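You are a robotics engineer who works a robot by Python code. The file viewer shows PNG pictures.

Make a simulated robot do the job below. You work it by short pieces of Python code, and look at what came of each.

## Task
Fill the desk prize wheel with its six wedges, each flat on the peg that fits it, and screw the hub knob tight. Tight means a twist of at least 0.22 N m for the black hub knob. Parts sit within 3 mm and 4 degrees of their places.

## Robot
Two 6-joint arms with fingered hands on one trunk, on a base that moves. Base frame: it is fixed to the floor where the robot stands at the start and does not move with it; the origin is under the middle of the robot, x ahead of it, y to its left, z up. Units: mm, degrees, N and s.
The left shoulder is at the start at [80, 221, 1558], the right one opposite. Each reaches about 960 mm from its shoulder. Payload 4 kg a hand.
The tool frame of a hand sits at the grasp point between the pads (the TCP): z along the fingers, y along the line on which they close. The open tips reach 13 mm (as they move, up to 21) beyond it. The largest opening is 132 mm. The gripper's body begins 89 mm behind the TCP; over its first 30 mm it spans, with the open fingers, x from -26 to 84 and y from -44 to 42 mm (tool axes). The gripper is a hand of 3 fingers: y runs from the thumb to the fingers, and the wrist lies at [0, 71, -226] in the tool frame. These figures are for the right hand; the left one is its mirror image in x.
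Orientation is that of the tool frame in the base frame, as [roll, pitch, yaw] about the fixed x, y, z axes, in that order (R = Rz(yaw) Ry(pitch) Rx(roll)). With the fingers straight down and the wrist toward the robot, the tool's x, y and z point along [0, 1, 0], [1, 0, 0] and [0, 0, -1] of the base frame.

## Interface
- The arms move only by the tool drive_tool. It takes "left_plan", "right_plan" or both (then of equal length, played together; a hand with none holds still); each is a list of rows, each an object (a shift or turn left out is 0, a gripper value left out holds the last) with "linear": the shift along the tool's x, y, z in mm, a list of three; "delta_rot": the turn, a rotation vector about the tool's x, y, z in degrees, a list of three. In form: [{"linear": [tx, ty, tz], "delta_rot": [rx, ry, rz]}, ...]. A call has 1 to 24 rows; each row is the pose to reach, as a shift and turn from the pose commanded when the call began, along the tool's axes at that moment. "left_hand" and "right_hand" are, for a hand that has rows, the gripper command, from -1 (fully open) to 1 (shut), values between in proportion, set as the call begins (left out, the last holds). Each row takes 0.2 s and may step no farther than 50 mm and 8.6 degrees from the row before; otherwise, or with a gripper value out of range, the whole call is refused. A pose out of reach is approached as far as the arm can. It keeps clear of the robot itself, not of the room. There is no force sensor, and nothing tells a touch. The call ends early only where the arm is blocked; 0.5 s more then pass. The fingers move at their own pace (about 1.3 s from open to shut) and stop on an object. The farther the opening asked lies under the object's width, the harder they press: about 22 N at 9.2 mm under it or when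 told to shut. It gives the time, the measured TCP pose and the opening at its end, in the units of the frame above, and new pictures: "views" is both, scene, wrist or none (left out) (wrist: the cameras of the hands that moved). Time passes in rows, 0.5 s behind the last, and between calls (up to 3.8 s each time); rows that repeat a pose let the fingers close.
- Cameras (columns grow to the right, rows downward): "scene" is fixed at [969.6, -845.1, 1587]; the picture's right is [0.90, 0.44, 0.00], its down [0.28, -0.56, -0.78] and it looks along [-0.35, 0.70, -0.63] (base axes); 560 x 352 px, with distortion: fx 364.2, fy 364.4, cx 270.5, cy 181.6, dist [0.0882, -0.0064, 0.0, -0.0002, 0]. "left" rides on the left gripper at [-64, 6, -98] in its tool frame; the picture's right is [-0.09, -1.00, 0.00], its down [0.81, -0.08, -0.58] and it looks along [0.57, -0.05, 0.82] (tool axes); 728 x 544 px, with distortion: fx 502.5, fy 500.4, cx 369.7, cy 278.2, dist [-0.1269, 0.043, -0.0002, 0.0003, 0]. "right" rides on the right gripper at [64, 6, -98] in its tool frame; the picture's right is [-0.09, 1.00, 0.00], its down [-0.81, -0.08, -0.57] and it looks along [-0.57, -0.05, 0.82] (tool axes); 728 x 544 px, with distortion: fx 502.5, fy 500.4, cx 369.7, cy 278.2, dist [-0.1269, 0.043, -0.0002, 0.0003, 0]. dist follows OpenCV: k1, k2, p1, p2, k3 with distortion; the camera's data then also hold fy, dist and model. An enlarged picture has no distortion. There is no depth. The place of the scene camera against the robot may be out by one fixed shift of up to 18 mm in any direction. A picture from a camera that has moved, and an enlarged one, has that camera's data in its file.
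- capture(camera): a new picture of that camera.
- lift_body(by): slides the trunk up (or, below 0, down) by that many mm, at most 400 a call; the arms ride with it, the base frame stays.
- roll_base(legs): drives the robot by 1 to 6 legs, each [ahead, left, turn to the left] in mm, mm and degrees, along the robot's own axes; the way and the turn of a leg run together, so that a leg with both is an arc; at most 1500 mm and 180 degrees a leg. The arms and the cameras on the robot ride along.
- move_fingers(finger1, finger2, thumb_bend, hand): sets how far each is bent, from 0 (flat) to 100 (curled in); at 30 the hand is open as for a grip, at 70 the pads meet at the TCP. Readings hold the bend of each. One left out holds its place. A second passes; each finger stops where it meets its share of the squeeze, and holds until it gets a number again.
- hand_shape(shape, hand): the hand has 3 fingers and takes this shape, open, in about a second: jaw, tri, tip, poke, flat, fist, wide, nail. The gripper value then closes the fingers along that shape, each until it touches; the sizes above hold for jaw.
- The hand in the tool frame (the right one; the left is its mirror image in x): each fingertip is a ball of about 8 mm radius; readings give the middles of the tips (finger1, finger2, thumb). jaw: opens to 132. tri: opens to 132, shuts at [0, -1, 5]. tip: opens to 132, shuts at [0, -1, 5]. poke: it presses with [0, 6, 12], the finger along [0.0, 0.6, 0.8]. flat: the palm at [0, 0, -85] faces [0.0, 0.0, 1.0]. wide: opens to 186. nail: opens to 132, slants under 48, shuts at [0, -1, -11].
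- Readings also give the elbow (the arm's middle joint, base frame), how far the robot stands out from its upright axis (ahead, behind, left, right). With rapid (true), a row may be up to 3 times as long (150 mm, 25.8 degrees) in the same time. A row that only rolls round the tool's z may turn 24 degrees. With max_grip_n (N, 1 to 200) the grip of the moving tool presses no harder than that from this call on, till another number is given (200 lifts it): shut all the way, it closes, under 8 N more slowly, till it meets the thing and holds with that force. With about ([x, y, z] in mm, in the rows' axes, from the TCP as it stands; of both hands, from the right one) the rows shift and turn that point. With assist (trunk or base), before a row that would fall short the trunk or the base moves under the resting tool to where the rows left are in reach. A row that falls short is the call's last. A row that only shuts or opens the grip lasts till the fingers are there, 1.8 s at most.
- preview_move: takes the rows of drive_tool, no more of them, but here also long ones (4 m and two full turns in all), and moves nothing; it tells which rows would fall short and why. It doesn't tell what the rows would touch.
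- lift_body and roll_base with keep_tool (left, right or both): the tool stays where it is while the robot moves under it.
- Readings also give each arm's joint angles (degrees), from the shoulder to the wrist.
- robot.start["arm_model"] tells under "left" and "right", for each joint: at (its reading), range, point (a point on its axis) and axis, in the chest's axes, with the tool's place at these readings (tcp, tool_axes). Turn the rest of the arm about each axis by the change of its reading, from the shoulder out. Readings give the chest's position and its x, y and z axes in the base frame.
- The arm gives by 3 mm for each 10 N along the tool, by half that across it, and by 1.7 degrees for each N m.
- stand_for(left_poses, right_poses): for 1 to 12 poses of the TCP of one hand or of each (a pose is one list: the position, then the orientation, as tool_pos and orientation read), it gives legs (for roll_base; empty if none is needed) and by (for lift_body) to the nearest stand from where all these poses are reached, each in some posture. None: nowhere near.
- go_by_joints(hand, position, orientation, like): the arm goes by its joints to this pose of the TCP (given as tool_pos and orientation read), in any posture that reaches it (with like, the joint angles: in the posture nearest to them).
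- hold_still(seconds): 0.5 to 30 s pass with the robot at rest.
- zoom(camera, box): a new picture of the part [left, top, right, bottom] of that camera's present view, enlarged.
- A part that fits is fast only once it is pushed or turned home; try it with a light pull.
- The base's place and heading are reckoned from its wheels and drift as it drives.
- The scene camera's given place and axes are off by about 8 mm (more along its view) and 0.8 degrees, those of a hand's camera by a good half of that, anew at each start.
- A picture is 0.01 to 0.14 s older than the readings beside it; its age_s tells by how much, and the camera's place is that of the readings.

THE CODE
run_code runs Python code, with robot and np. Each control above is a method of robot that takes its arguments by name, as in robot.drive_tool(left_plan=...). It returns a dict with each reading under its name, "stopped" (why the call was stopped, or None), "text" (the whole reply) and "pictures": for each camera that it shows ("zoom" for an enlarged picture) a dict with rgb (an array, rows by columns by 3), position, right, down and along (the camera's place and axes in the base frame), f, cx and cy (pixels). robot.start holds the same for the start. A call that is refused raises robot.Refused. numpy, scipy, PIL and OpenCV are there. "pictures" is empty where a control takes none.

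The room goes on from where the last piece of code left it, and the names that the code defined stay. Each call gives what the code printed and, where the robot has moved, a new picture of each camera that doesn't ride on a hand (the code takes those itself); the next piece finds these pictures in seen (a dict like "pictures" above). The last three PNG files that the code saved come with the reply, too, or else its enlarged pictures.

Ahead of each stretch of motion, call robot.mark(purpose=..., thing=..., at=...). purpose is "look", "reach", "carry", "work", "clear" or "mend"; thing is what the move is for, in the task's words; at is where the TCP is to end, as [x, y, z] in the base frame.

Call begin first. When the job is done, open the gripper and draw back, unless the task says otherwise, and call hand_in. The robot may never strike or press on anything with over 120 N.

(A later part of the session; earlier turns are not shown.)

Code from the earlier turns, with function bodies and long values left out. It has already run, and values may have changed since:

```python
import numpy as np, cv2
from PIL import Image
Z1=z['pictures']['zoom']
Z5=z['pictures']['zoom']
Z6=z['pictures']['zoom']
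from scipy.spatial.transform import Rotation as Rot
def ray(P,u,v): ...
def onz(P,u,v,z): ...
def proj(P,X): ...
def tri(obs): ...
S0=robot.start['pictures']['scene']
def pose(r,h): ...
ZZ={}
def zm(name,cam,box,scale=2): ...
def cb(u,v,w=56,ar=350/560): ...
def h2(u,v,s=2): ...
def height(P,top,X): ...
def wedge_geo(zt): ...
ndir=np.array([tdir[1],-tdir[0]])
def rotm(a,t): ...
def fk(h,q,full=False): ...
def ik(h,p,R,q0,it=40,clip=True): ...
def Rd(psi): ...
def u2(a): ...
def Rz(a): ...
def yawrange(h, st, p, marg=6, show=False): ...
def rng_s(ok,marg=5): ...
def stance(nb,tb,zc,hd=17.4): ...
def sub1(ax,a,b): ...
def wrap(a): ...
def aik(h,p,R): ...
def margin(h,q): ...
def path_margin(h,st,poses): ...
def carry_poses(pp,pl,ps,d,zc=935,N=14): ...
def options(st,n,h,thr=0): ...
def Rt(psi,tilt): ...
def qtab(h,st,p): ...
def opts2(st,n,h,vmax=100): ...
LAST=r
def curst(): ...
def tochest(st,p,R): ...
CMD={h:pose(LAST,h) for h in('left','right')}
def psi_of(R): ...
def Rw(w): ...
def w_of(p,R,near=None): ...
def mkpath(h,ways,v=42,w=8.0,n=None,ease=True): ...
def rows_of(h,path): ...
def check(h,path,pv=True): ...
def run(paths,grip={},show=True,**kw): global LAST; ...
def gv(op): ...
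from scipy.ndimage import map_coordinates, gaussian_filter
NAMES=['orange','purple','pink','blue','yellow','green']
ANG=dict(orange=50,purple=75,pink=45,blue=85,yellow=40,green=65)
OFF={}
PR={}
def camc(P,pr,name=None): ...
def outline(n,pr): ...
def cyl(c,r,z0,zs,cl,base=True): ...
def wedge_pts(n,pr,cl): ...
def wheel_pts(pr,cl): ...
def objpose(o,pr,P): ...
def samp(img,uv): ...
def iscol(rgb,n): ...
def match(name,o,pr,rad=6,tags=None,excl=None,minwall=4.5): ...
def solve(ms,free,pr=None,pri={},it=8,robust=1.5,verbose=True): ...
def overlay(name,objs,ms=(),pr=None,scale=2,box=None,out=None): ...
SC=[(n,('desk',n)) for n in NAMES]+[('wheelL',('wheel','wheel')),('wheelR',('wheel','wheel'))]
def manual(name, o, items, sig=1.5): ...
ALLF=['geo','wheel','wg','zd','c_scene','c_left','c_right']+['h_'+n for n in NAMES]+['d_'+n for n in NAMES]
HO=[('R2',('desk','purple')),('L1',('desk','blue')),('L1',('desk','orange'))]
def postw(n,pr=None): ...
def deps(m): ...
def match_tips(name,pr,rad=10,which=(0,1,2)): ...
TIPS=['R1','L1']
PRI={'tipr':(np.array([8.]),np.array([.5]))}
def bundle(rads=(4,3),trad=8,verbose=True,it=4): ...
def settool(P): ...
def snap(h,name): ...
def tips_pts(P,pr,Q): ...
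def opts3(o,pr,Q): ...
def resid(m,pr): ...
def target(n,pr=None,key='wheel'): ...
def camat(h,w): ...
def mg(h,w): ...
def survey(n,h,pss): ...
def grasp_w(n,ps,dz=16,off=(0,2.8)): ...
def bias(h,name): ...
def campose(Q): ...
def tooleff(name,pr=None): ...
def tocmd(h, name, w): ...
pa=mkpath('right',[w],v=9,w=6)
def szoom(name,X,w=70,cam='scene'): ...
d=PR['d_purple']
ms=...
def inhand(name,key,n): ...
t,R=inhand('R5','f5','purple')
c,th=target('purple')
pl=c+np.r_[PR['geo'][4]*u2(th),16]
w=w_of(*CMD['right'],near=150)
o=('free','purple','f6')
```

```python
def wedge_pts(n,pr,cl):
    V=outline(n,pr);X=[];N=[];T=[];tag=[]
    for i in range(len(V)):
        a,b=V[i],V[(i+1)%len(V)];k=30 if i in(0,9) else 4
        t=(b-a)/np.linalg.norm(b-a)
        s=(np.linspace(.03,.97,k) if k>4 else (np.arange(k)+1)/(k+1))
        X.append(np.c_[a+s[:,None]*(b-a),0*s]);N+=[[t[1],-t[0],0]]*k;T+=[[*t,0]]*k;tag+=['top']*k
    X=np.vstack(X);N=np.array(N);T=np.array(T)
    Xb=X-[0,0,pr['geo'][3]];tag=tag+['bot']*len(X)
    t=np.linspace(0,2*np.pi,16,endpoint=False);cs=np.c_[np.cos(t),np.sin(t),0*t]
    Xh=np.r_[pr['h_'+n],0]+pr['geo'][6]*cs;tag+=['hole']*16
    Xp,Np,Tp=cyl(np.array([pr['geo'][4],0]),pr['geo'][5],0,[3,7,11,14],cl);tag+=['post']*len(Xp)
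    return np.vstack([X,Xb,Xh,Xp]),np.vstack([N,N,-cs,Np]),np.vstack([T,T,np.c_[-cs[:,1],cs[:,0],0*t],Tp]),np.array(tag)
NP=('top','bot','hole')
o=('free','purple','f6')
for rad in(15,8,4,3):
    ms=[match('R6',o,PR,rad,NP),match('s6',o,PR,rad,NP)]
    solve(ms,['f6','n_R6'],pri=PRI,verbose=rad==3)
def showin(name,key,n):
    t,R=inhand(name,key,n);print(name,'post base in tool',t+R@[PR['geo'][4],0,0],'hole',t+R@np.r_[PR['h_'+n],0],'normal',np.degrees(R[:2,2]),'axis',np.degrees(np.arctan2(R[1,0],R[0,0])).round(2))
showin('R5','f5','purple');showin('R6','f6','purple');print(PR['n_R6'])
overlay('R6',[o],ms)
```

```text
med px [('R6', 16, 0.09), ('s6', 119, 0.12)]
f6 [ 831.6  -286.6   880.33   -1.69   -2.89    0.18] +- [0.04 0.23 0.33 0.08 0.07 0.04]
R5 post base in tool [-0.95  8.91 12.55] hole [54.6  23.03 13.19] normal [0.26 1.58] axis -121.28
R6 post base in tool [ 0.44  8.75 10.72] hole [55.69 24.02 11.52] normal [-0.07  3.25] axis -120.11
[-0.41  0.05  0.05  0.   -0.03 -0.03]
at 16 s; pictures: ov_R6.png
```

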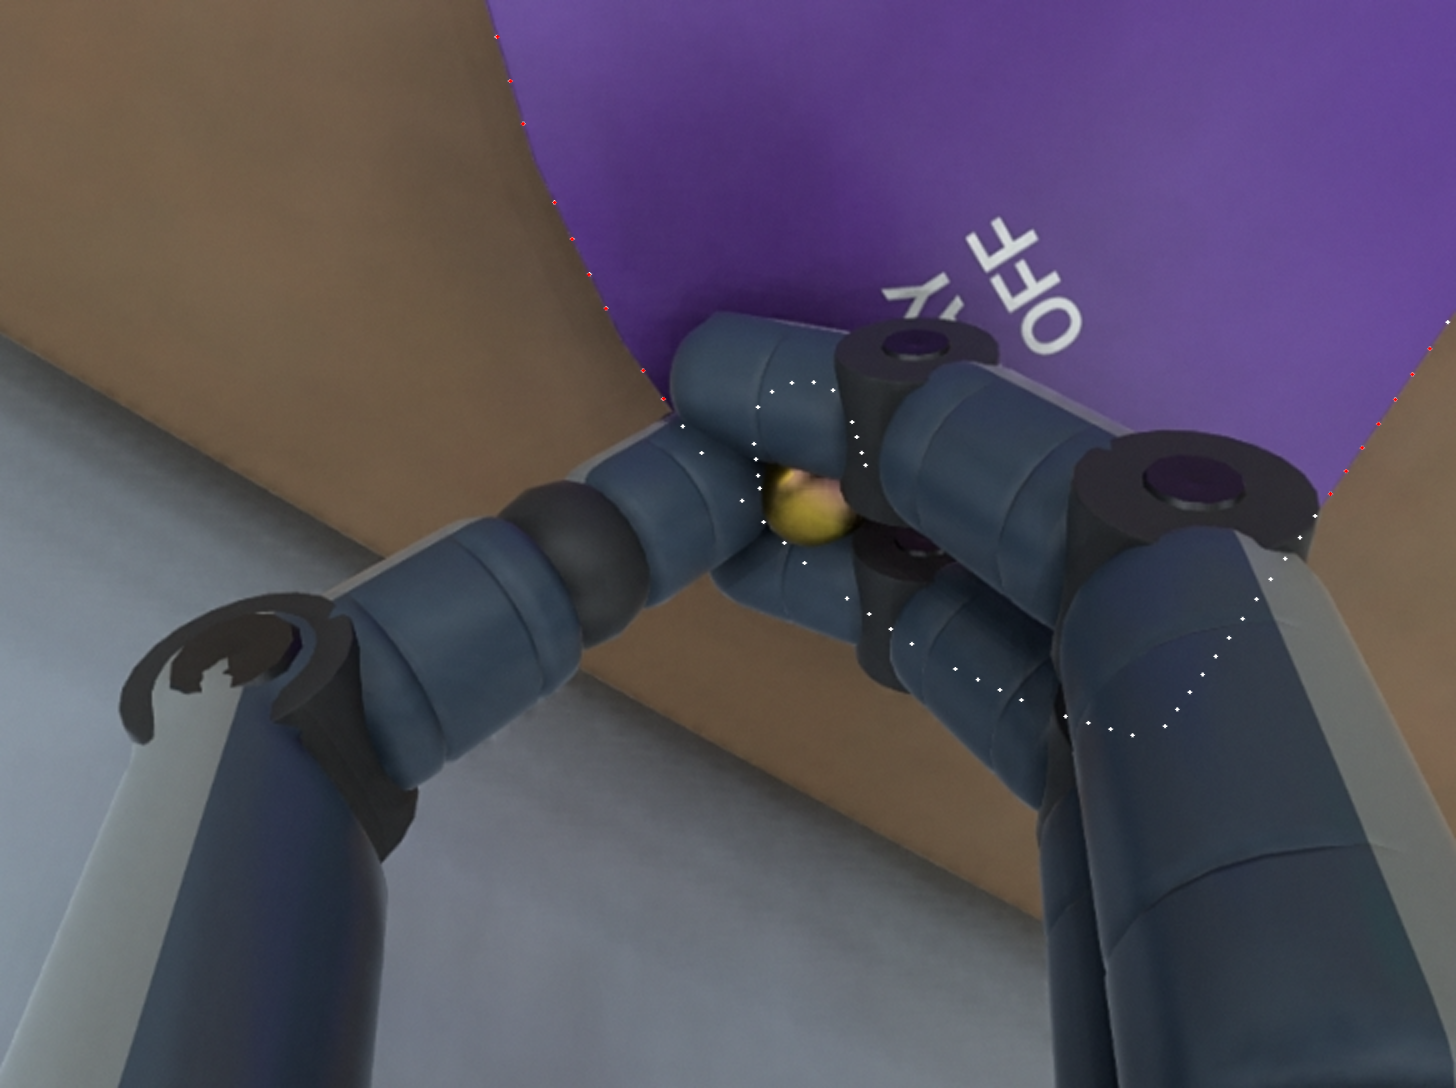

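```python
ZZ['Z6']=Z6;ZZ['Z1']=Z1;ZZ['Z5']=Z5
def polar(name,z,r0=132,r1=158,a0=0,a1=360,key='wheel',res=10,da=.25):
    P=ZZ[name];Q=camc(P,PR,name);w=PR[key]
    a=np.radians(np.arange(a0,a1,da));r=np.arange(r0,r1,1/res)
    X=np.stack([w[0]+r[:,None]*np.cos(a),w[1]+r[:,None]*np.sin(a),np.full((len(r),len(a)),w[2]+z)],-1)
    uv=proj(Q,X.reshape(-1,3)).reshape(len(r),len(a),2).astype(np.float32)
    im=cv2.remap(P['rgb'],uv[...,0],uv[...,1],cv2.INTER_CUBIC)
    for rr in range(int(np.ceil(r0/5)*5),r1,5):
        im[int((rr-r0)*res),::6]=(0,255,255) if rr!=140 else (255,255,0)
    return im
ims=[polar('Z6',5),polar('wheelL',5),polar('wheelR',5)]
Image.fromarray(np.vstack(ims)).save('pol.png')
Q=camc(Z5,PR)
b=onz(Q,188,149,860);print('pointer base',b,height(Q,(196,81),b))
kb=onz(camc(ZZ['knob'],PR),*h2(576,402),PR['zd'][0]-7.4+4);print(kb,height(camc(ZZ['knob'],PR),h2(601,240),kb))
```

```text
pointer base [715.82  47.54 860.  ] 49.97035534299721
[825.78 -11.63 855.38] 28.263838293662843
at 16 s; pictures: pol.png
```

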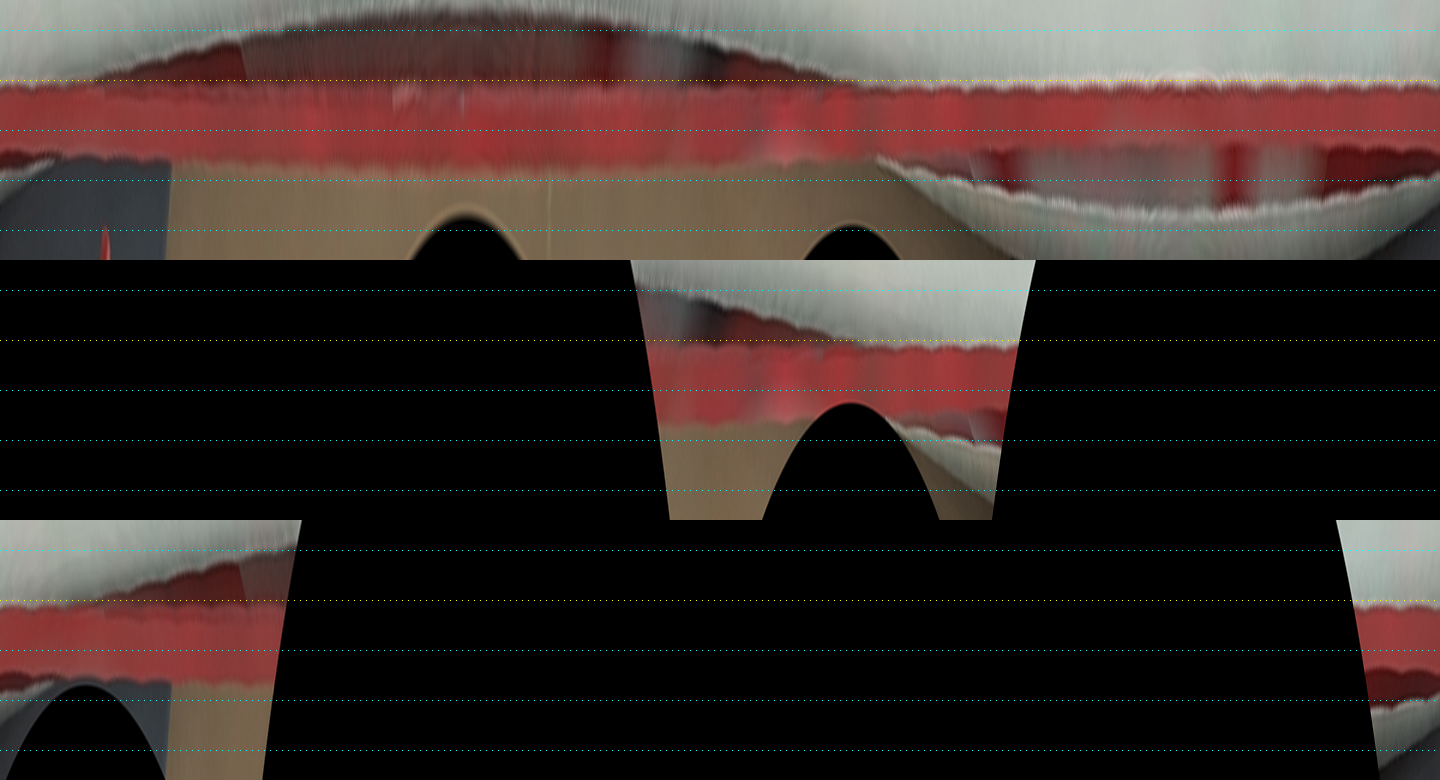

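```python
PR['wg']=np.r_[PR['wg'][:2],140.85,148.,5.,6.]
def wheel_pts(pr,cl):
    X=[];N=[];T=[];tag=[];wg=pr['wg']
    for n in NAMES:
        c=Rz(OFF[n])[:2,:2]@pr['h_'+n];x,nn,t=cyl(c,wg[0],0,[2,5,8],cl);X.append(x);N.append(nn);T.append(t);tag+=['peg_'+n]*len(x)
    x,nn,t=cyl(np.zeros(2),wg[1],0,[3,7,11,15,18],cl,base=False);X.append(x);N.append(nn);T.append(t);tag+=['stud']*len(x)
    a=np.linspace(0,2*np.pi,131,endpoint=False);cs=np.c_[np.cos(a),np.sin(a),0*a];tt=np.c_[-cs[:,1],cs[:,0],0*a]
    for r,z,s,t in((wg[2],wg[4],-1,'rimi'),(wg[2],0,-1,'rimb'),(wg[3],wg[5],1,'rimo')):
        X.append(cs*r+[0,0,z]);N.append(s*cs);T.append(tt);tag+=[t]*len(a)
    return np.vstack(X),np.vstack(N),np.vstack(T),np.array(tag)
def isred(rgb):
    hsv=cv2.cvtColor((rgb/255.).astype(np.float32).reshape(-1,1,3),cv2.COLOR_RGB2HSV).reshape(-1,3)
    return (np.abs(wrap(hsv[:,0]-357))<11)&(hsv[:,1]>.42)&(hsv[:,2]>.15)
def iswhite(b): return (b.min(1)>85)&(b.max(1)-b.min(1)<45)
def match(name,o,pr,rad=6,tags=None,excl=None,minwall=4.5):
    P=ZZ[name];Q=camc(P,pr,name);X,N,T,tag,R=opts3(o,pr,Q)
    if '_f' not in P:P['_f']=gaussian_filter(P['rgb'].astype(float),(0.7,0.7,0))
    img=P['_f'];H,Wd=img.shape[:2]
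    uv=proj(Q,X);t2=proj(Q,X+T*.1)-uv;t2/=np.linalg.norm(t2,axis=1)[:,None]+1e-12;n2=np.c_[t2[:,1],-t2[:,0]]
    n2*=np.sign(np.sum(n2*(proj(Q,X+N*.1)-uv),1))[:,None]
    V=Q['position']-X;dep=-(V@Q['along']);facing=np.sum(V*N,1)>0
    ok=(uv[:,0]>4)&(uv[:,0]<Wd-5)&(uv[:,1]>4)&(uv[:,1]<H-5)&(dep>20)&(dep/np.linalg.norm(V,axis=1)>.66)
    uv=np.where(ok[:,None],uv,5.)
    wall=np.abs(np.sum((proj(Q,X+R[:,2]*(5 if o[0]=='wheel' else pr['geo'][3]))-uv)*n2,1))
    if o[0]!='wheel':
        ok&=~((tag=='bot')&(~facing|(wall<minwall)))&~((tag=='top')&facing&(wall<minwall)&(wall>.5))
    else:
        ok&=~((tag=='rimi')&facing)&~((tag=='rimb')&(~facing|(wall<3)))&~((tag=='rimo')&(facing|(wall<2)))
    if tags is not None: ok&=np.array([any(t.startswith(x) for x in tags) for t in tag])
    s=np.arange(-rad-1,rad+1.01,.25);pts=uv[:,None]+s[None,:,None]*n2[:,None]
    prof=sum(samp(img,pts+k*t2[:,None]) for k in(-1,0,1))/3
    g=np.linalg.norm(np.gradient(prof,.25,axis=1),axis=2);gw=g*np.exp(-.5*(s/(rad*.9))**2)
    j=np.argmax(gw[:,4:-4],1)+4;found=uv.copy();ii=np.arange(len(uv))
    for i in ii[ok]:
        k=j[i]
        while 1<k<len(s)-2 and max(g[i,k-1],g[i,k+1])>g[i,k]: k+=1 if g[i,k+1]>g[i,k-1] else -1
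        lo,hi=max(k-5,0),min(k+6,len(s));w=np.clip(g[i,lo:hi]-.6*g[i,k],0,None)+1e-9
        found[i]=uv[i]+n2[i]*(w@s[lo:hi])/w.sum()
        if g[i,k]<3.5 or k<3 or k>len(s)-4: ok[i]=False
    if o[0]!='wheel':
        ins=iscol(samp(img,found-3*n2),o[1]);outs=iscol(samp(img,found+3*n2),o[1])
        ok&=np.where(tag=='post',outs&~ins,ins)
        ok&=~((tag=='bot')&outs)&~((tag=='top')&~facing&outs)&~((tag=='top')&facing&(wall>=minwall)&~outs)
    else:
        a=samp(img,found-2.5*n2);b=samp(img,found+3*n2)
        ok&=np.select([tag=='stud',tag=='rimi',tag=='rimb',tag=='rimo'],[iswhite(b)&~iswhite(a),isred(a)&~isred(b),isred(a)&iswhite(b),isred(a)&~isred(b)],(a.mean(1)<90)&iswhite(b))
    if excl is not None: ok&=~excl(found)
    return dict(name=name,o=o,idx=ii[ok],uv=found[ok],n=n2[ok],tag=tag[ok],sig=0.35*(max(P['f']/2200,1) if 'hand' not in P else max(P['f']/1500,1)))
SC.append(('Z6',('wheel','wheel')))
ms=bundle((3,),10)
overlay('Z6',[('wheel','wheel')],ms)
def place_w(n,name,key,dz=0,wkey='wheel',dth=0,dxy=(0,0)):
    t,R=inhand(name,key,n);c,th=target(n,key=wkey);Rq=Rz(th+dth)@R.T
    hole=np.r_[PR['h_'+n],0];c=c+Rz(th)@hole-Rz(th+dth)@hole
    return w_of(c+[dxy[0],dxy[1],dz]-Rq@t,Rq)
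wh=place_w('purple','R6','f6',24);print(wh,mg('right',wh))
best=[]
for mx,my in[(820,-280),(780,-260),(740,-240),(700,-220)]:
  for mps in(20,35,50,65):
    for mt in(-3,-7):
      pa=mkpath('right',[[mx,my,930,mps,mt,0],wh])
      m=min(mg('right',x)[0] for x in pa);nmax=max((x[:2]+71*u2(x[3]))@ndir for x in pa)
      best.append((m,mx,mps,mt,len(pa),round(nmax)))
print(sorted(best,reverse=True)[:16])
```

```text
med px [('orange', 170, 0.11), ('purple', 154, 0.08), ('pink', 166, 0.15), ('blue', 161, 0.09), ('yellow', 114, 0.09), ('green', 157, 0.09), ('wheelL', 86, 0.21), ('wheelR', 89, 0.12), ('Z6', 214, 0.13), ('R2', 99, 0.06), ('L1', 21, 0.08), ('L1', 33, 0.08), ('R3', 87, 0.09), ('R4', 48, 0.08), ('R1', 31, 1.99), ('L1', 27, 0.97), ('R3', 24, 1.93), ('R4', 28, 0.92)]
geo [139.64  19.34   0.62   7.42 126.79   6.28   4.86] +- [0.17 0.1  0.06 0.03 0.16 0.02 0.02]
wheel [547.35  -8.68 882.56 136.8 ] +- [0.7  1.12 1.02 0.07]
wg [  3.84   3.85 140.42 147.49   4.95   5.76] +- [0.02 0.05 0.23 0.25 0.09 0.1 ]
zd [859.] +- [0.5]
c_scene [ 8.43 -1.17  8.06 -0.27  0.22 -0.  ] +- [0.68 0.48 0.86 0.01 0.04 0.04]
c_left [ 3.35 -0.71  0.17  0.79 -0.18  0.42] +- [0.82 0.61 0.39 0.25 0.28 0.11]
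c_right [ 1.72  6.59 -2.59  0.37 -0.4  -0.34] +- [0.23 0.25 0.4  0.08 0.08 0.06]
h_orange [104.55  26.1 ] +- [0.19 0.09]
h_purple [ 85.92 -40.12] +- [0.14 0.06]
h_pink [73.7   3.87] +- [0.14 0.07]
h_blue [58.85 19.08] +- [0.12 0.09]
h_yellow [87.81 -0.05] +- [0.15 0.06]
h_green [49.29 -6.99] +- [0.12 0.04]
d_orange [592.15 332.9  121.54] +- [0.62 0.72 0.07]
d_purple [ 836.58 -292.15    1.51] +- [0.32 0.28 0.06]
d_pink [ 451.94  399.56 -137.81] +- [0.73 0.83 0.09]
d_blue [ 797.49  505.49 -158.6 ] +- [0.72 0.8  0.07]
d_yellow [ 493.66 -295.52  -72.22] +- [0.47 0.47 0.07]
d_green [ 634.77 -292.91  -57.46] +- [0.37 0.37 0.06]
tipr [8.07] +- [0.14]
[ 447.56 -100.05  924.19   14.24   -3.25   -0.07] (11.4, array([ -58.,  -13.,  100.,   33., -104.,   65.]))
[(-6.2, 700, 20, -7, 25, 824), (-6.3, 740, 20, -7, 26, 833), (-6.4, 780, 20, -7, 27, 841), (-6.5, 700, 50, -7, 21, 789), (-6.5, 700, 35, -7, 23, 800), (-6.6, 820, 20, -7, 28, 849), (-6.6, 740, 65, -7, 20, 788), (-6.6, 740, 35, -7, 24, 813), (-6.6, 700, 65, -7, 19, 785), (-6.7, 780, 35, -7, 25, 823), (-6.7, 740, 50, -7, 22, 794), (-6.8, 820, 35, -7, 26, 832), (-6.8, 780, 65, -7, 21, 791), (-6.8, 780, 50, -7, 23, 806), (-7.0, 820, 65, -7, 22, 801), (-7.0, 820, 50, -7, 24, 816)]
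at 16 s; pictures: ov_Z6.png
```

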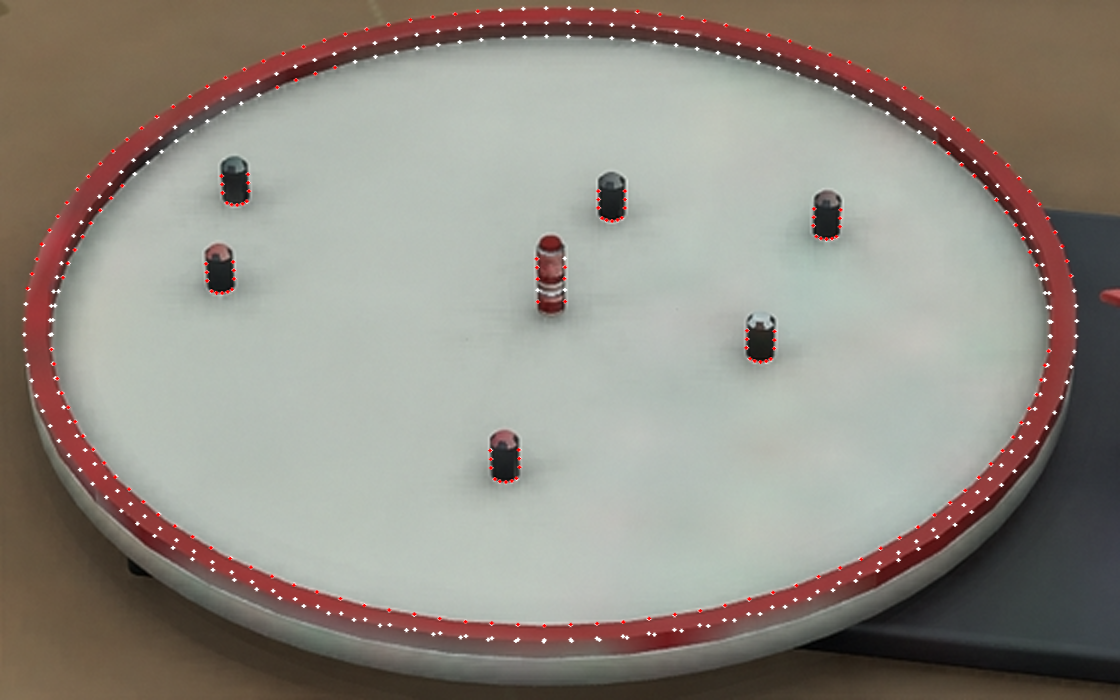

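```python
wh=place_w('purple','R6','f6',24);print(wh)
p0=w_of(*CMD['right'],near=150)
def lin(a,b,s): return a*(1-s)+b*s
best=[]
for s1,s2 in[(.3,.7),(.35,.78),(.25,.8)]:
  for f1,f2 in[(.4,.8),(.5,.9),(.6,1.0),(.7,1.05)]:
    for t1,t2 in[(-8,-12),(-11,-13),(-13,-15)]:
      a=lin(p0,wh,s1);b=lin(p0,wh,s2);a[3]=lin(p0[3],wh[3],f1);b[3]=lin(p0[3],wh[3],f2);a[2]=918;b[2]=928;a[4]=t1;b[4]=t2
      pa=mkpath('right',[a,b,wh])
      m=min(mg('right',x)[0] for x in pa);nmax=max((x[:2]+71*u2(x[3]))@ndir for x in pa)
      best.append((m,s1,s2,f1,f2,t1,t2,len(pa),round(nmax)))
for b in sorted(best,reverse=True)[:20]:print(b)
```

```text
[ 447.56 -100.05  924.19   14.24   -3.25   -0.07]
(2.1, 0.35, 0.78, 0.4, 0.8, -13, -15, 19, 783)
(2.1, 0.25, 0.8, 0.4, 0.8, -13, -15, 20, 789)
(1.9, 0.3, 0.7, 0.4, 0.8, -13, -15, 19, 785)
(1.7, 0.35, 0.78, 0.5, 0.9, -13, -15, 20, 786)
(1.6, 0.25, 0.8, 0.5, 0.9, -13, -15, 21, 796)
(1.5, 0.3, 0.7, 0.5, 0.9, -13, -15, 21, 788)
(1.4, 0.35, 0.78, 0.7, 1.05, -13, -15, 23, 801)
(1.4, 0.3, 0.7, 0.6, 1.0, -13, -15, 23, 791)
(1.4, 0.25, 0.8, 0.7, 1.05, -13, -15, 24, 814)
(1.3, 0.35, 0.78, 0.6, 1.0, -13, -15, 22, 789)
(1.3, 0.3, 0.7, 0.7, 1.05, -13, -15, 24, 805)
(1.3, 0.25, 0.8, 0.6, 1.0, -13, -15, 23, 803)
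(0.0, 0.35, 0.78, 0.4, 0.8, -11, -13, 19, 783)
(-0.0, 0.25, 0.8, 0.4, 0.8, -11, -13, 20, 789)
(-0.2, 0.3, 0.7, 0.4, 0.8, -11, -13, 19, 785)
(-0.3, 0.35, 0.78, 0.5, 0.9, -11, -13, 20, 786)
(-0.3, 0.25, 0.8, 0.5, 0.9, -11, -13, 20, 795)
(-0.5, 0.35, 0.78, 0.7, 1.05, -11, -13, 23, 801)
(-0.5, 0.3, 0.7, 0.7, 1.05, -11, -13, 24, 805)
(-0.5, 0.3, 0.7, 0.6, 1.0, -11, -13, 23, 791)
at 16 s; pictures: none, as the robot has not moved
```

```python
def clearance(n,name,key,path,obst):
    t,R=inhand(name,key,n);V=outline(n,PR)
    g=np.array([[r*np.cos(a),r*np.sin(a),-PR['geo'][3]] for r in np.linspace(18,140,22) for a in np.radians(np.linspace(-ANG[n]/2,ANG[n]/2,25))])
    out=[]
    for x in path:
        X=(g@R.T+t)@Rw(x).T+x[:3];c=X[:,2].min()-(PR['zd'][0]-7.4);who='desk'
        for nm,(cx,cy,r,z) in obst.items():
            k=np.hypot(X[:,0]-cx,X[:,1]-cy)<r+6
            if k.any() and X[k,2].min()-z<c:c=X[k,2].min()-z;who=nm
        out.append('%s %d'%(who,c))
    print(out)
def obstacles(onDesk,placed=()):
    w=PR['wheel'];ob={'wheel':(w[0],w[1],150,w[2]+7.5),'stud':(w[0],w[1],4,w[2]+24),'pointer':(708,45,18,912),'knob':(826,-12,30,888)}
    for n in NAMES:
        c,th=target(n);p=c[:2]+Rz(th)[:2,:2]@PR['h_'+n];ob['peg'+n]=(*p,4,w[2]+13.5)
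        if n in onDesk:ob['post'+n]=(*postw(n)[:2],7,PR['zd'][0]+20)
        if n in placed:ob['post'+n]=(*(c[:2]+127*u2(th)),7,c[2]+20)
    return ob
a=lin(p0,wh,.33);b=lin(p0,wh,.74);a[3]=lin(p0[3],wh[3],.4);b[3]=lin(p0[3],wh[3],.8);a[2]=920;b[2]=934;a[4]=-13;b[4]=-17.5
wh2=wh.copy();wh2[:3]+=[1.5,.6,0]
pa=mkpath('right',[a,b,wh2],v=36,w=7.5);check('right',pa)
clearance('purple','R6','f6',pa,obstacles([n for n in NAMES if n!='purple']))
```

```text
right 20 rows; margins [54, 54, 48, 41, 35, 30, 24, 20, 15, 11, 8, 5, 4, 3, 4, 5, 6, 7, 9, 11]
 q end [ -57.71  -13.14   99.57   32.69 -103.71   64.32]
every row is in reach
right fingertips at the last pose, as now bent (base frame): [[447.0, -87.0, 924.0], [454.0, -110.0, 923.0], [444.0, -100.0, 926.0]]
['desk 25', 'desk 33', 'desk 35', 'desk 38', 'desk 40', 'desk 43', 'desk 45', 'desk 47', 'desk 49', 'desk 52', 'wheel 35', 'wheel 24', 'wheel 19', 'wheel 20', 'wheel 21', 'wheel 21', 'wheel 20', 'pegpurple 14', 'stud 6', 'pegpurple 10']
at 16 s; pictures: scene
```

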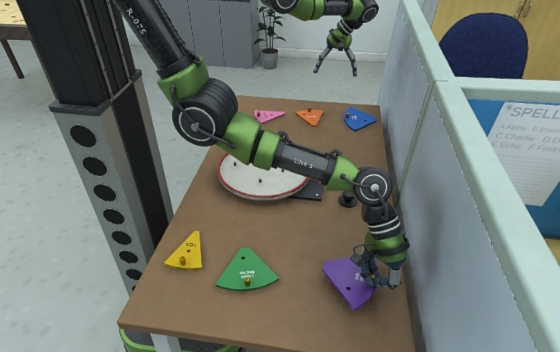

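```python
wh2[2]+=3;b[2]+=2
pa=mkpath('right',[a,b,wh2],v=36,w=7.5)
run({'right':pa});P=snap('right','R7');print(LAST['right_fingertips'])
def predict(key,name,key0,name0,n):
    t,R=inhand(name0,key0,n);p,Rt_=tooleff(name);Rq=Rt_@R;tq=p+Rt_@t
    z=Rq[:,2];ax=np.cross([0,0,1.],z);s=np.linalg.norm(ax);T=np.eye(3) if s<1e-9 else rotm(ax/s,np.arcsin(s))
    R0_=T.T@Rq;th=np.degrees(np.arctan2(R0_[1,0],R0_[0,0]));rv=Rot.from_matrix(R0_.T@Rq).as_rotvec(degrees=True)
    PR[key]=np.r_[tq,rv[0],rv[1],th]
predict('f7','R7','f6','R6','purple');print(PR['f7'])
szoom('s7',np.r_[PR['wheel'][:2]+[-40,-35],900],80)
o=('free','purple','f7');WH=('wheel','wheel')
overlay('s7',[o,WH]);overlay('R7',[o,WH])
```

```text
right cmd [449.06 -99.45 927.19  14.24  -3.25  -0.07] meas [446.   -99.3  925.9   14.21  -3.1   -0.4 ] open 1.4 q [-58.5, -13.5, 0.0, 100.4, 32.9, -103.9, 65.6] chest 1586.2 t 20.2
R7 tool by camera [ 445.85 -100.46  925.22   14.17   -2.99   -0.35]
[[11.5, 2.1, 1.7], [-12.8, 3.4, 3.1], [-0.1, -2.0, 0.1]]
[ 545.74   -9.29  914.16    0.12   -0.37 -135.78]
at 20 s; pictures: scene, s7.png, ov_s7.png, ov_R7.png
```

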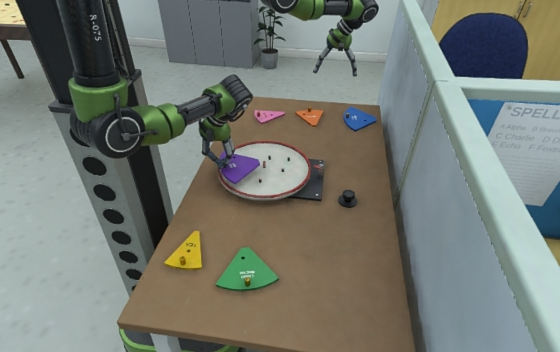

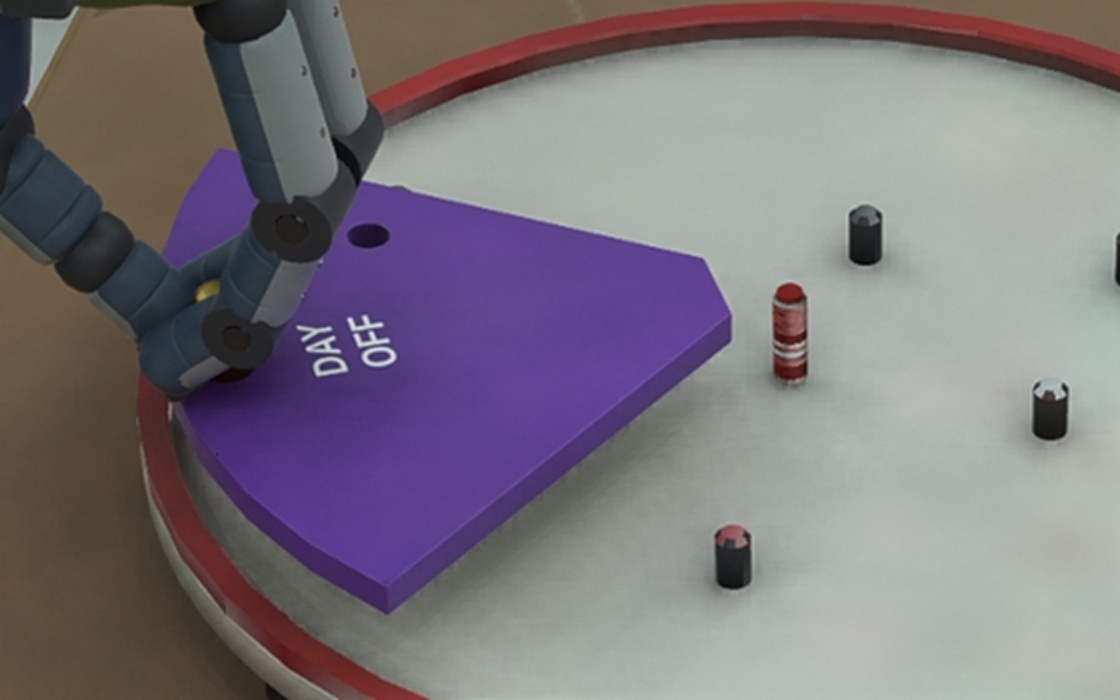

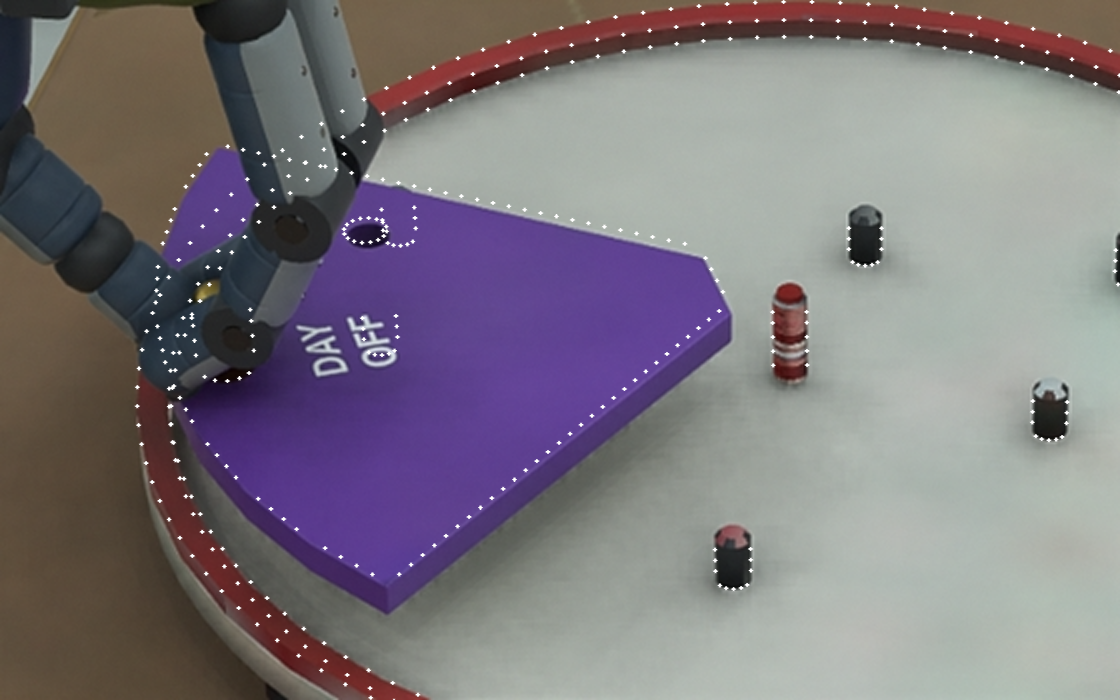

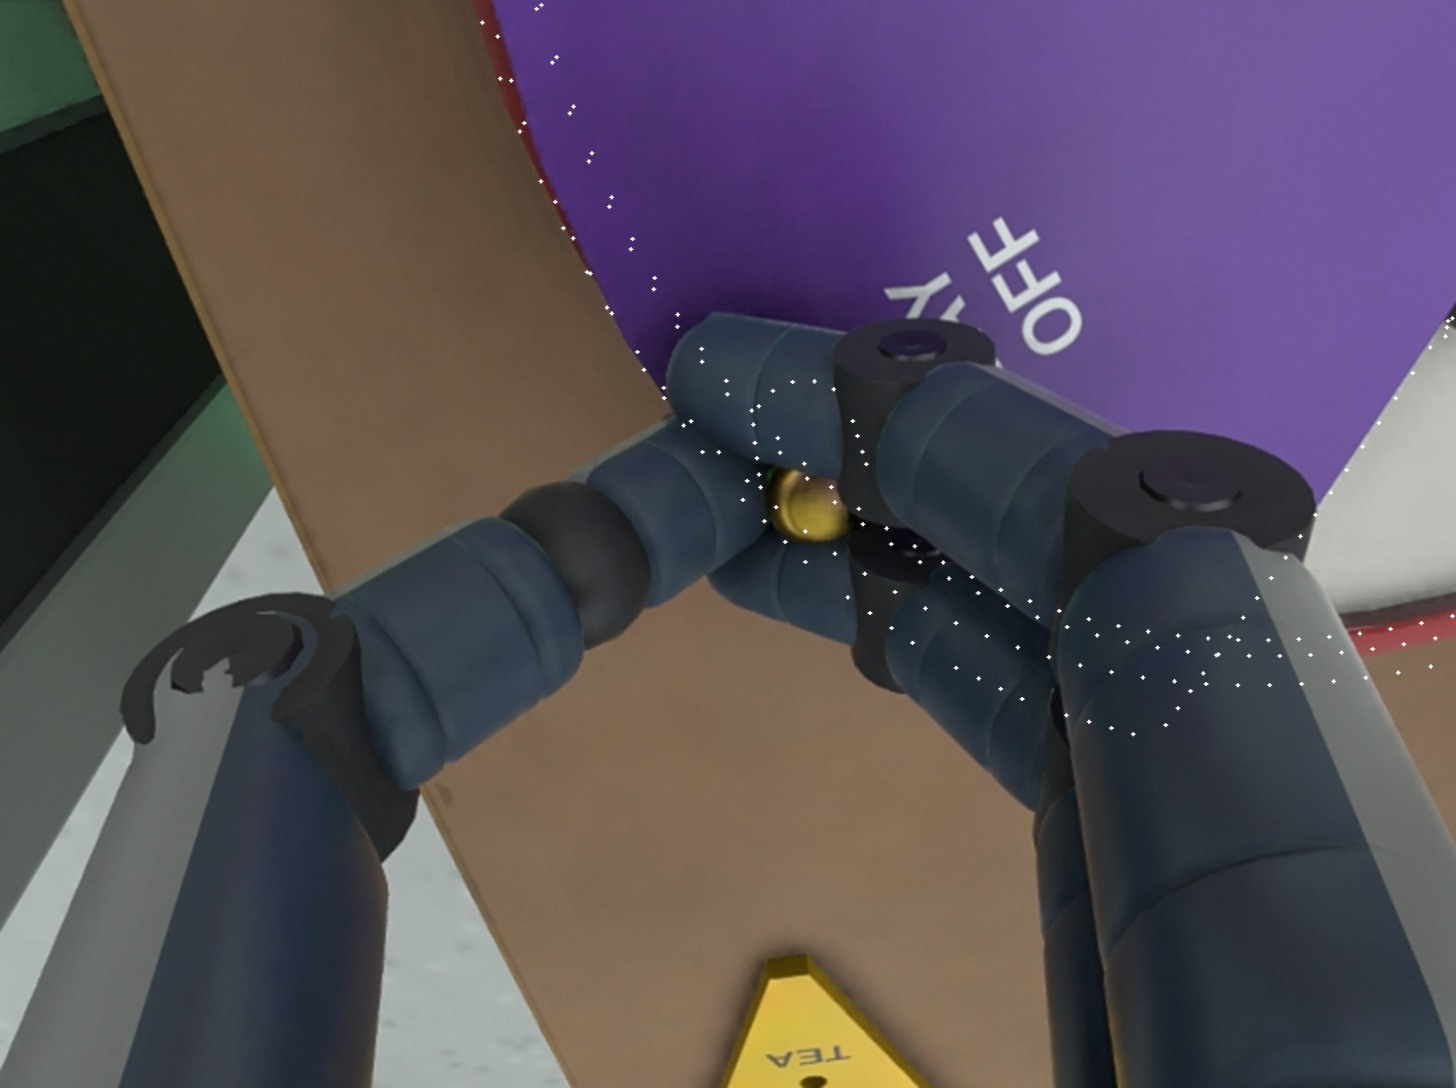

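```python
def bundle(rads=(4,3),trad=8,verbose=True,it=4,extra=(),radx={}):
    for rad in rads:
        L=SC+HO+list(extra)
        ms=[match(e[0],e[1],PR,max(rad,radx.get((e[0],e[1][0]),0) if rad==rads[0] else 0),*e[2:]) for e in L]+[match_tips(t,PR,trad) for t in TIPS]
        nn=sorted({'n_'+e[0] for e in L if 'hand' in ZZ[e[0]]})
        ex=sorted({'p_'+e[1][1] for e in L if e[1][0]=='placed'}|{e[1][2] for e in L if e[1][0]=='free'}|{e[1][1] for e in L if e[1][0]=='wheel' and e[1][1]!='wheel'})
        solve(ms,ALLF+['tipr']+nn+ex,pri=PRI,verbose=verbose and rad==rads[-1],it=it)
    return ms
for k in list(PRI):
    if k.startswith('n_'):PRI[k]=(np.zeros(6),np.r_[[.7]*3,[.1]*3])
for rad in(8,4):
    ms=[match('R7',o,PR,rad,NP),match('s7',o,PR,rad,NP)];solve(ms,['f7'],verbose=False)
HO+=[('R7',o,NP),('s7',o,NP),('R7',WH,('rim',)),('s7',WH),('R7',('desk','yellow'))]
ms=bundle((4,4,3),10,radx={('R7','wheel'):14,('R7','desk'):8})
overlay('R7',[o,WH,('desk','yellow')],ms);print(PR['n_R7']);showin('R7','f7','purple')
```

```text
med px [('orange', 170, 0.11), ('purple', 154, 0.09), ('pink', 166, 0.13), ('blue', 162, 0.1), ('yellow', 114, 0.09), ('green', 157, 0.1), ('wheelL', 86, 0.19), ('wheelR', 89, 0.09), ('Z6', 215, 0.14), ('R2', 98, 0.07), ('L1', 21, 0.13), ('L1', 33, 0.08), ('R3', 87, 0.1), ('R4', 48, 0.07), ('R7', 16, 0.05), ('s7', 139, 0.1), ('R7', 2, 0.23), ('s7', 81, 0.15), ('R7', 63, 0.11), ('R1', 31, 2.23), ('L1', 27, 0.88), ('R3', 25, 1.6), ('R4', 29, 0.92)]
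geo [139.86  19.35   0.63   7.4  126.99   6.29   4.85] +- [0.18 0.09 0.04 0.03 0.16 0.02 0.02]
wheel [546.91  -7.92 882.1  136.77] +- [0.61 0.91 0.89 0.07]
wg [  3.84   3.85 140.64 147.73   4.94   5.75] +- [0.02 0.04 0.21 0.22 0.09 0.08]
zd [858.48] +- [0.56]
c_scene [ 8.06 -1.26  7.31 -0.27  0.23  0.02] +- [0.83 0.54 1.07 0.01 0.05 0.04]
c_left [ 3.28 -1.21  0.4   0.54 -0.17  0.39] +- [0.82 0.63 0.4  0.26 0.28 0.12]
c_right [ 1.67  6.52 -2.6   0.33 -0.39 -0.31] +- [0.22 0.24 0.41 0.07 0.08 0.07]
h_orange [104.73  26.13] +- [0.18 0.09]
h_purple [ 86.05 -40.19] +- [0.13 0.06]
h_pink [73.81  3.91] +- [0.13 0.06]
h_blue [58.98 19.14] +- [0.1  0.08]
h_yellow [87.95 -0.05] +- [0.14 0.06]
h_green [49.38 -7.02] +- [0.1  0.04]
d_orange [591.92 334.14 121.5 ] +- [0.63 0.72 0.07]
d_purple [ 836.42 -291.95    1.48] +- [0.43 0.39 0.06]
d_pink [ 451.55  401.03 -137.84] +- [0.74 0.82 0.09]
d_blue [ 797.69  506.87 -158.63] +- [0.75 0.85 0.07]
d_yellow [ 492.99 -295.11  -72.27] +- [0.5  0.5  0.07]
d_green [ 634.32 -292.58  -57.49] +- [0.42 0.42 0.06]
tipr [8.06] +- [0.14]
f7 [ 547.46  -11.14  912.66    0.29   -1.29 -136.3 ] +- [0.46 0.48 0.55 0.04 0.05 0.07]
[ 0.45  1.08  0.1  -0.08  0.02  0.07]
R7 post base in tool [ 0.36  8.98 10.82] hole [55.52 24.67 12.37] normal [0.46 4.02] axis -119.66
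at 20 s; pictures: ov_R7.png
```

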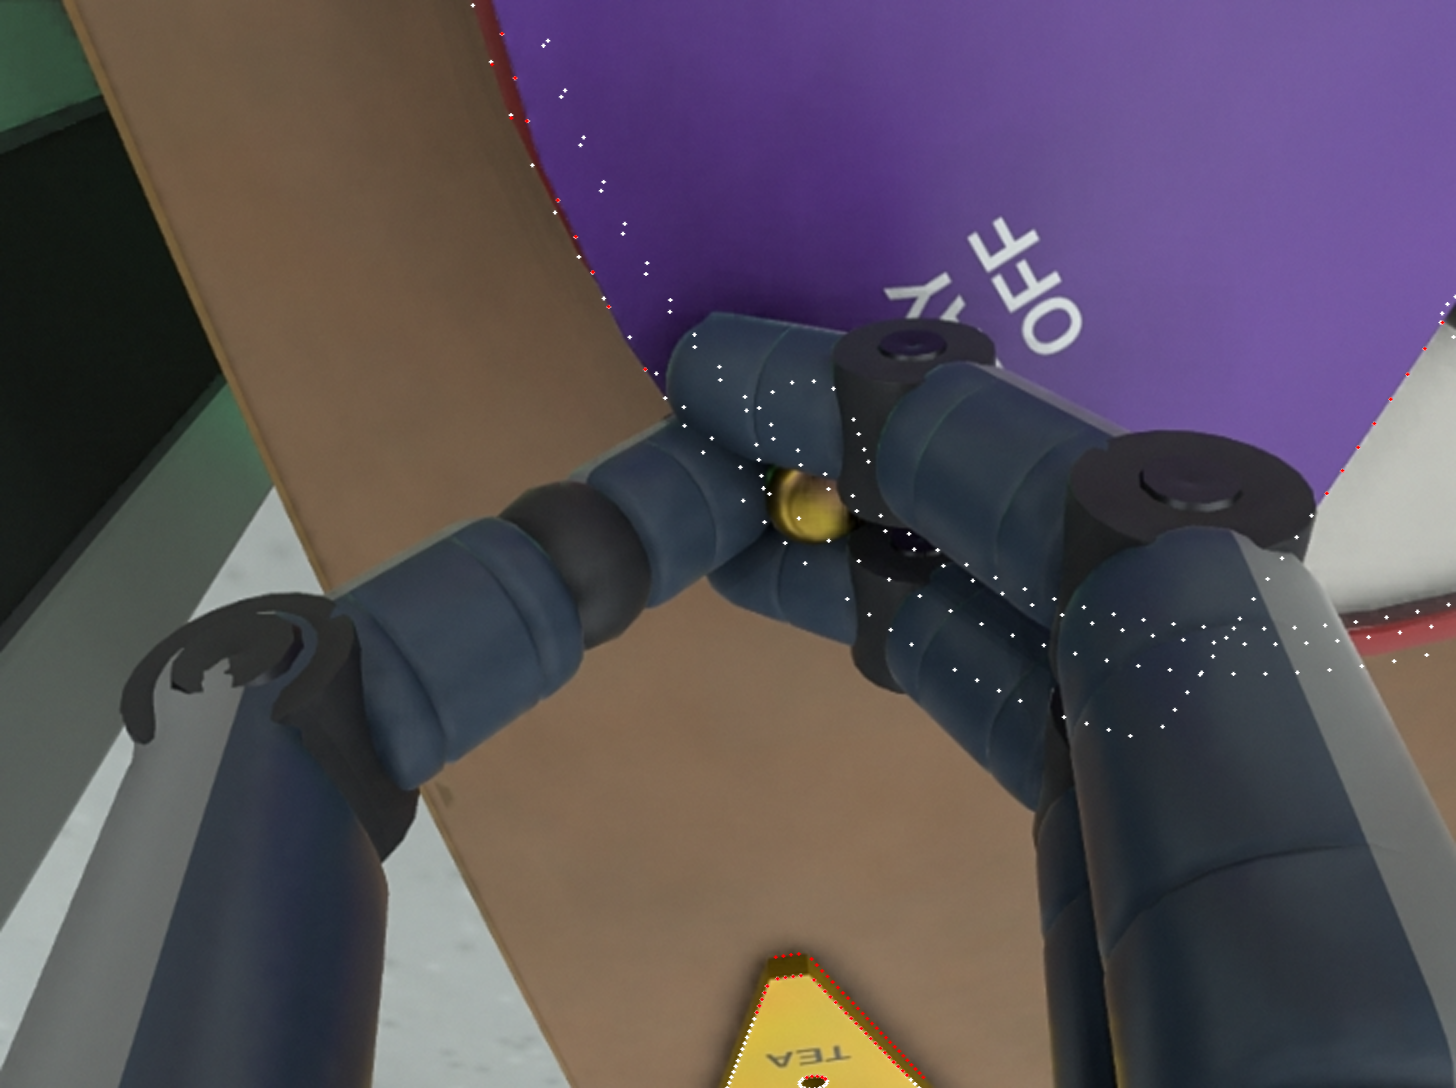

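```python
def bundle(rads=(4,3),trad=8,verbose=True,it=4,extra=(),radx={}):
    for rad in rads:
        L=SC+HO+list(extra);ms=[]
        for e in L:
            big=radx.get((e[0],e[1][0]),0) if rad==rads[0] else 0
            m=match(e[0],e[1],PR,max(rad,big),*e[2:])
            if big:m['sig']*=4;m['w']=8
            ms.append(m)
        ms+=[match_tips(t,PR,trad) for t in TIPS]
        nn=sorted({'n_'+e[0] for e in L if 'hand' in ZZ[e[0]]})
        ex=sorted({'p_'+e[1][1] for e in L if e[1][0]=='placed'}|{e[1][2] for e in L if e[1][0]=='free'}|{e[1][1] for e in L if e[1][0]=='wheel' and e[1][1]!='wheel'})
        solve(ms,ALLF+['tipr']+nn+ex,pri=PRI,verbose=verbose and rad==rads[-1],it=it)
    return ms
m=match('R7',WH,PR,12,('rim',));print(m['tag'],m['uv'],resid(m,PR)*m['sig'])
ms=bundle((5,4,3),10,radx={('R7','wheel'):12})
overlay('R7',[o,WH,('desk','yellow')],ms,box=(200,0,728,360),scale=3);print(PR['n_R7']);showin('R7','f7','purple')
```

```text
['rimo' 'rimo'] [[695.75 325.16]
 [711.76 321.64]] [5.02 5.48]
med px [('orange', 170, 0.12), ('purple', 154, 0.1), ('pink', 167, 0.13), ('blue', 162, 0.1), ('yellow', 114, 0.08), ('green', 157, 0.1), ('wheelL', 86, 0.17), ('wheelR', 89, 0.1), ('Z6', 215, 0.14), ('R2', 97, 0.07), ('L1', 21, 0.12), ('L1', 33, 0.08), ('R3', 87, 0.1), ('R4', 48, 0.07), ('R7', 16, 0.05), ('s7', 139, 0.1), ('R7', 5, 0.36), ('s7', 80, 0.15), ('R7', 63, 0.12), ('R1', 31, 2.29), ('L1', 27, 0.81), ('R3', 25, 1.61), ('R4', 29, 0.93)]
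geo [140.    19.48   0.7    7.4  127.14   6.29   4.85] +- [0.16 0.06 0.03 0.03 0.15 0.02 0.02]
wheel [546.03  -6.29 880.58 136.78] +- [0.46 0.49 0.57 0.07]
wg [  3.85   3.86 140.92 147.98   4.95   5.81] +- [0.02 0.04 0.16 0.18 0.09 0.08]
zd [858.34] +- [0.56]
c_scene [ 8.06 -1.15  7.34 -0.27  0.23  0.01] +- [0.83 0.54 1.07 0.01 0.05 0.04]
c_left [ 3.24 -1.16  0.51  0.55 -0.16  0.39] +- [0.81 0.63 0.4  0.26 0.28 0.12]
c_right [ 1.66  6.53 -2.54  0.35 -0.38 -0.32] +- [0.22 0.24 0.41 0.07 0.08 0.07]
h_orange [104.94  26.17] +- [0.15 0.09]
h_purple [ 86.2  -40.21] +- [0.11 0.06]
h_pink [73.96  3.91] +- [0.11 0.06]
h_blue [59.1  19.17] +- [0.09 0.08]
h_yellow [88.11 -0.04] +- [0.11 0.06]
h_green [49.51 -7.02] +- [0.08 0.04]
d_orange [591.93 334.06 121.51] +- [0.63 0.72 0.07]
d_purple [ 836.28 -291.92    1.49] +- [0.42 0.39 0.06]
d_pink [ 451.56  401.15 -137.83] +- [0.74 0.82 0.09]
d_blue [ 797.72  507.05 -158.63] +- [0.75 0.85 0.07]
d_yellow [ 492.91 -295.01  -72.26] +- [0.5  0.49 0.07]
d_green [ 634.23 -292.47  -57.49] +- [0.42 0.42 0.06]
tipr [8.07] +- [0.14]
f7 [ 547.55  -11.11  912.58    0.31   -1.29 -136.29] +- [0.45 0.48 0.55 0.04 0.05 0.07]
[ 0.45  1.13  0.04 -0.07  0.01  0.06]
R7 post base in tool [ 0.25  8.98 10.97] hole [55.43 24.64 12.53] normal [0.48 4.  ] axis -119.67
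at 20 s; pictures: ov_R7.png
```

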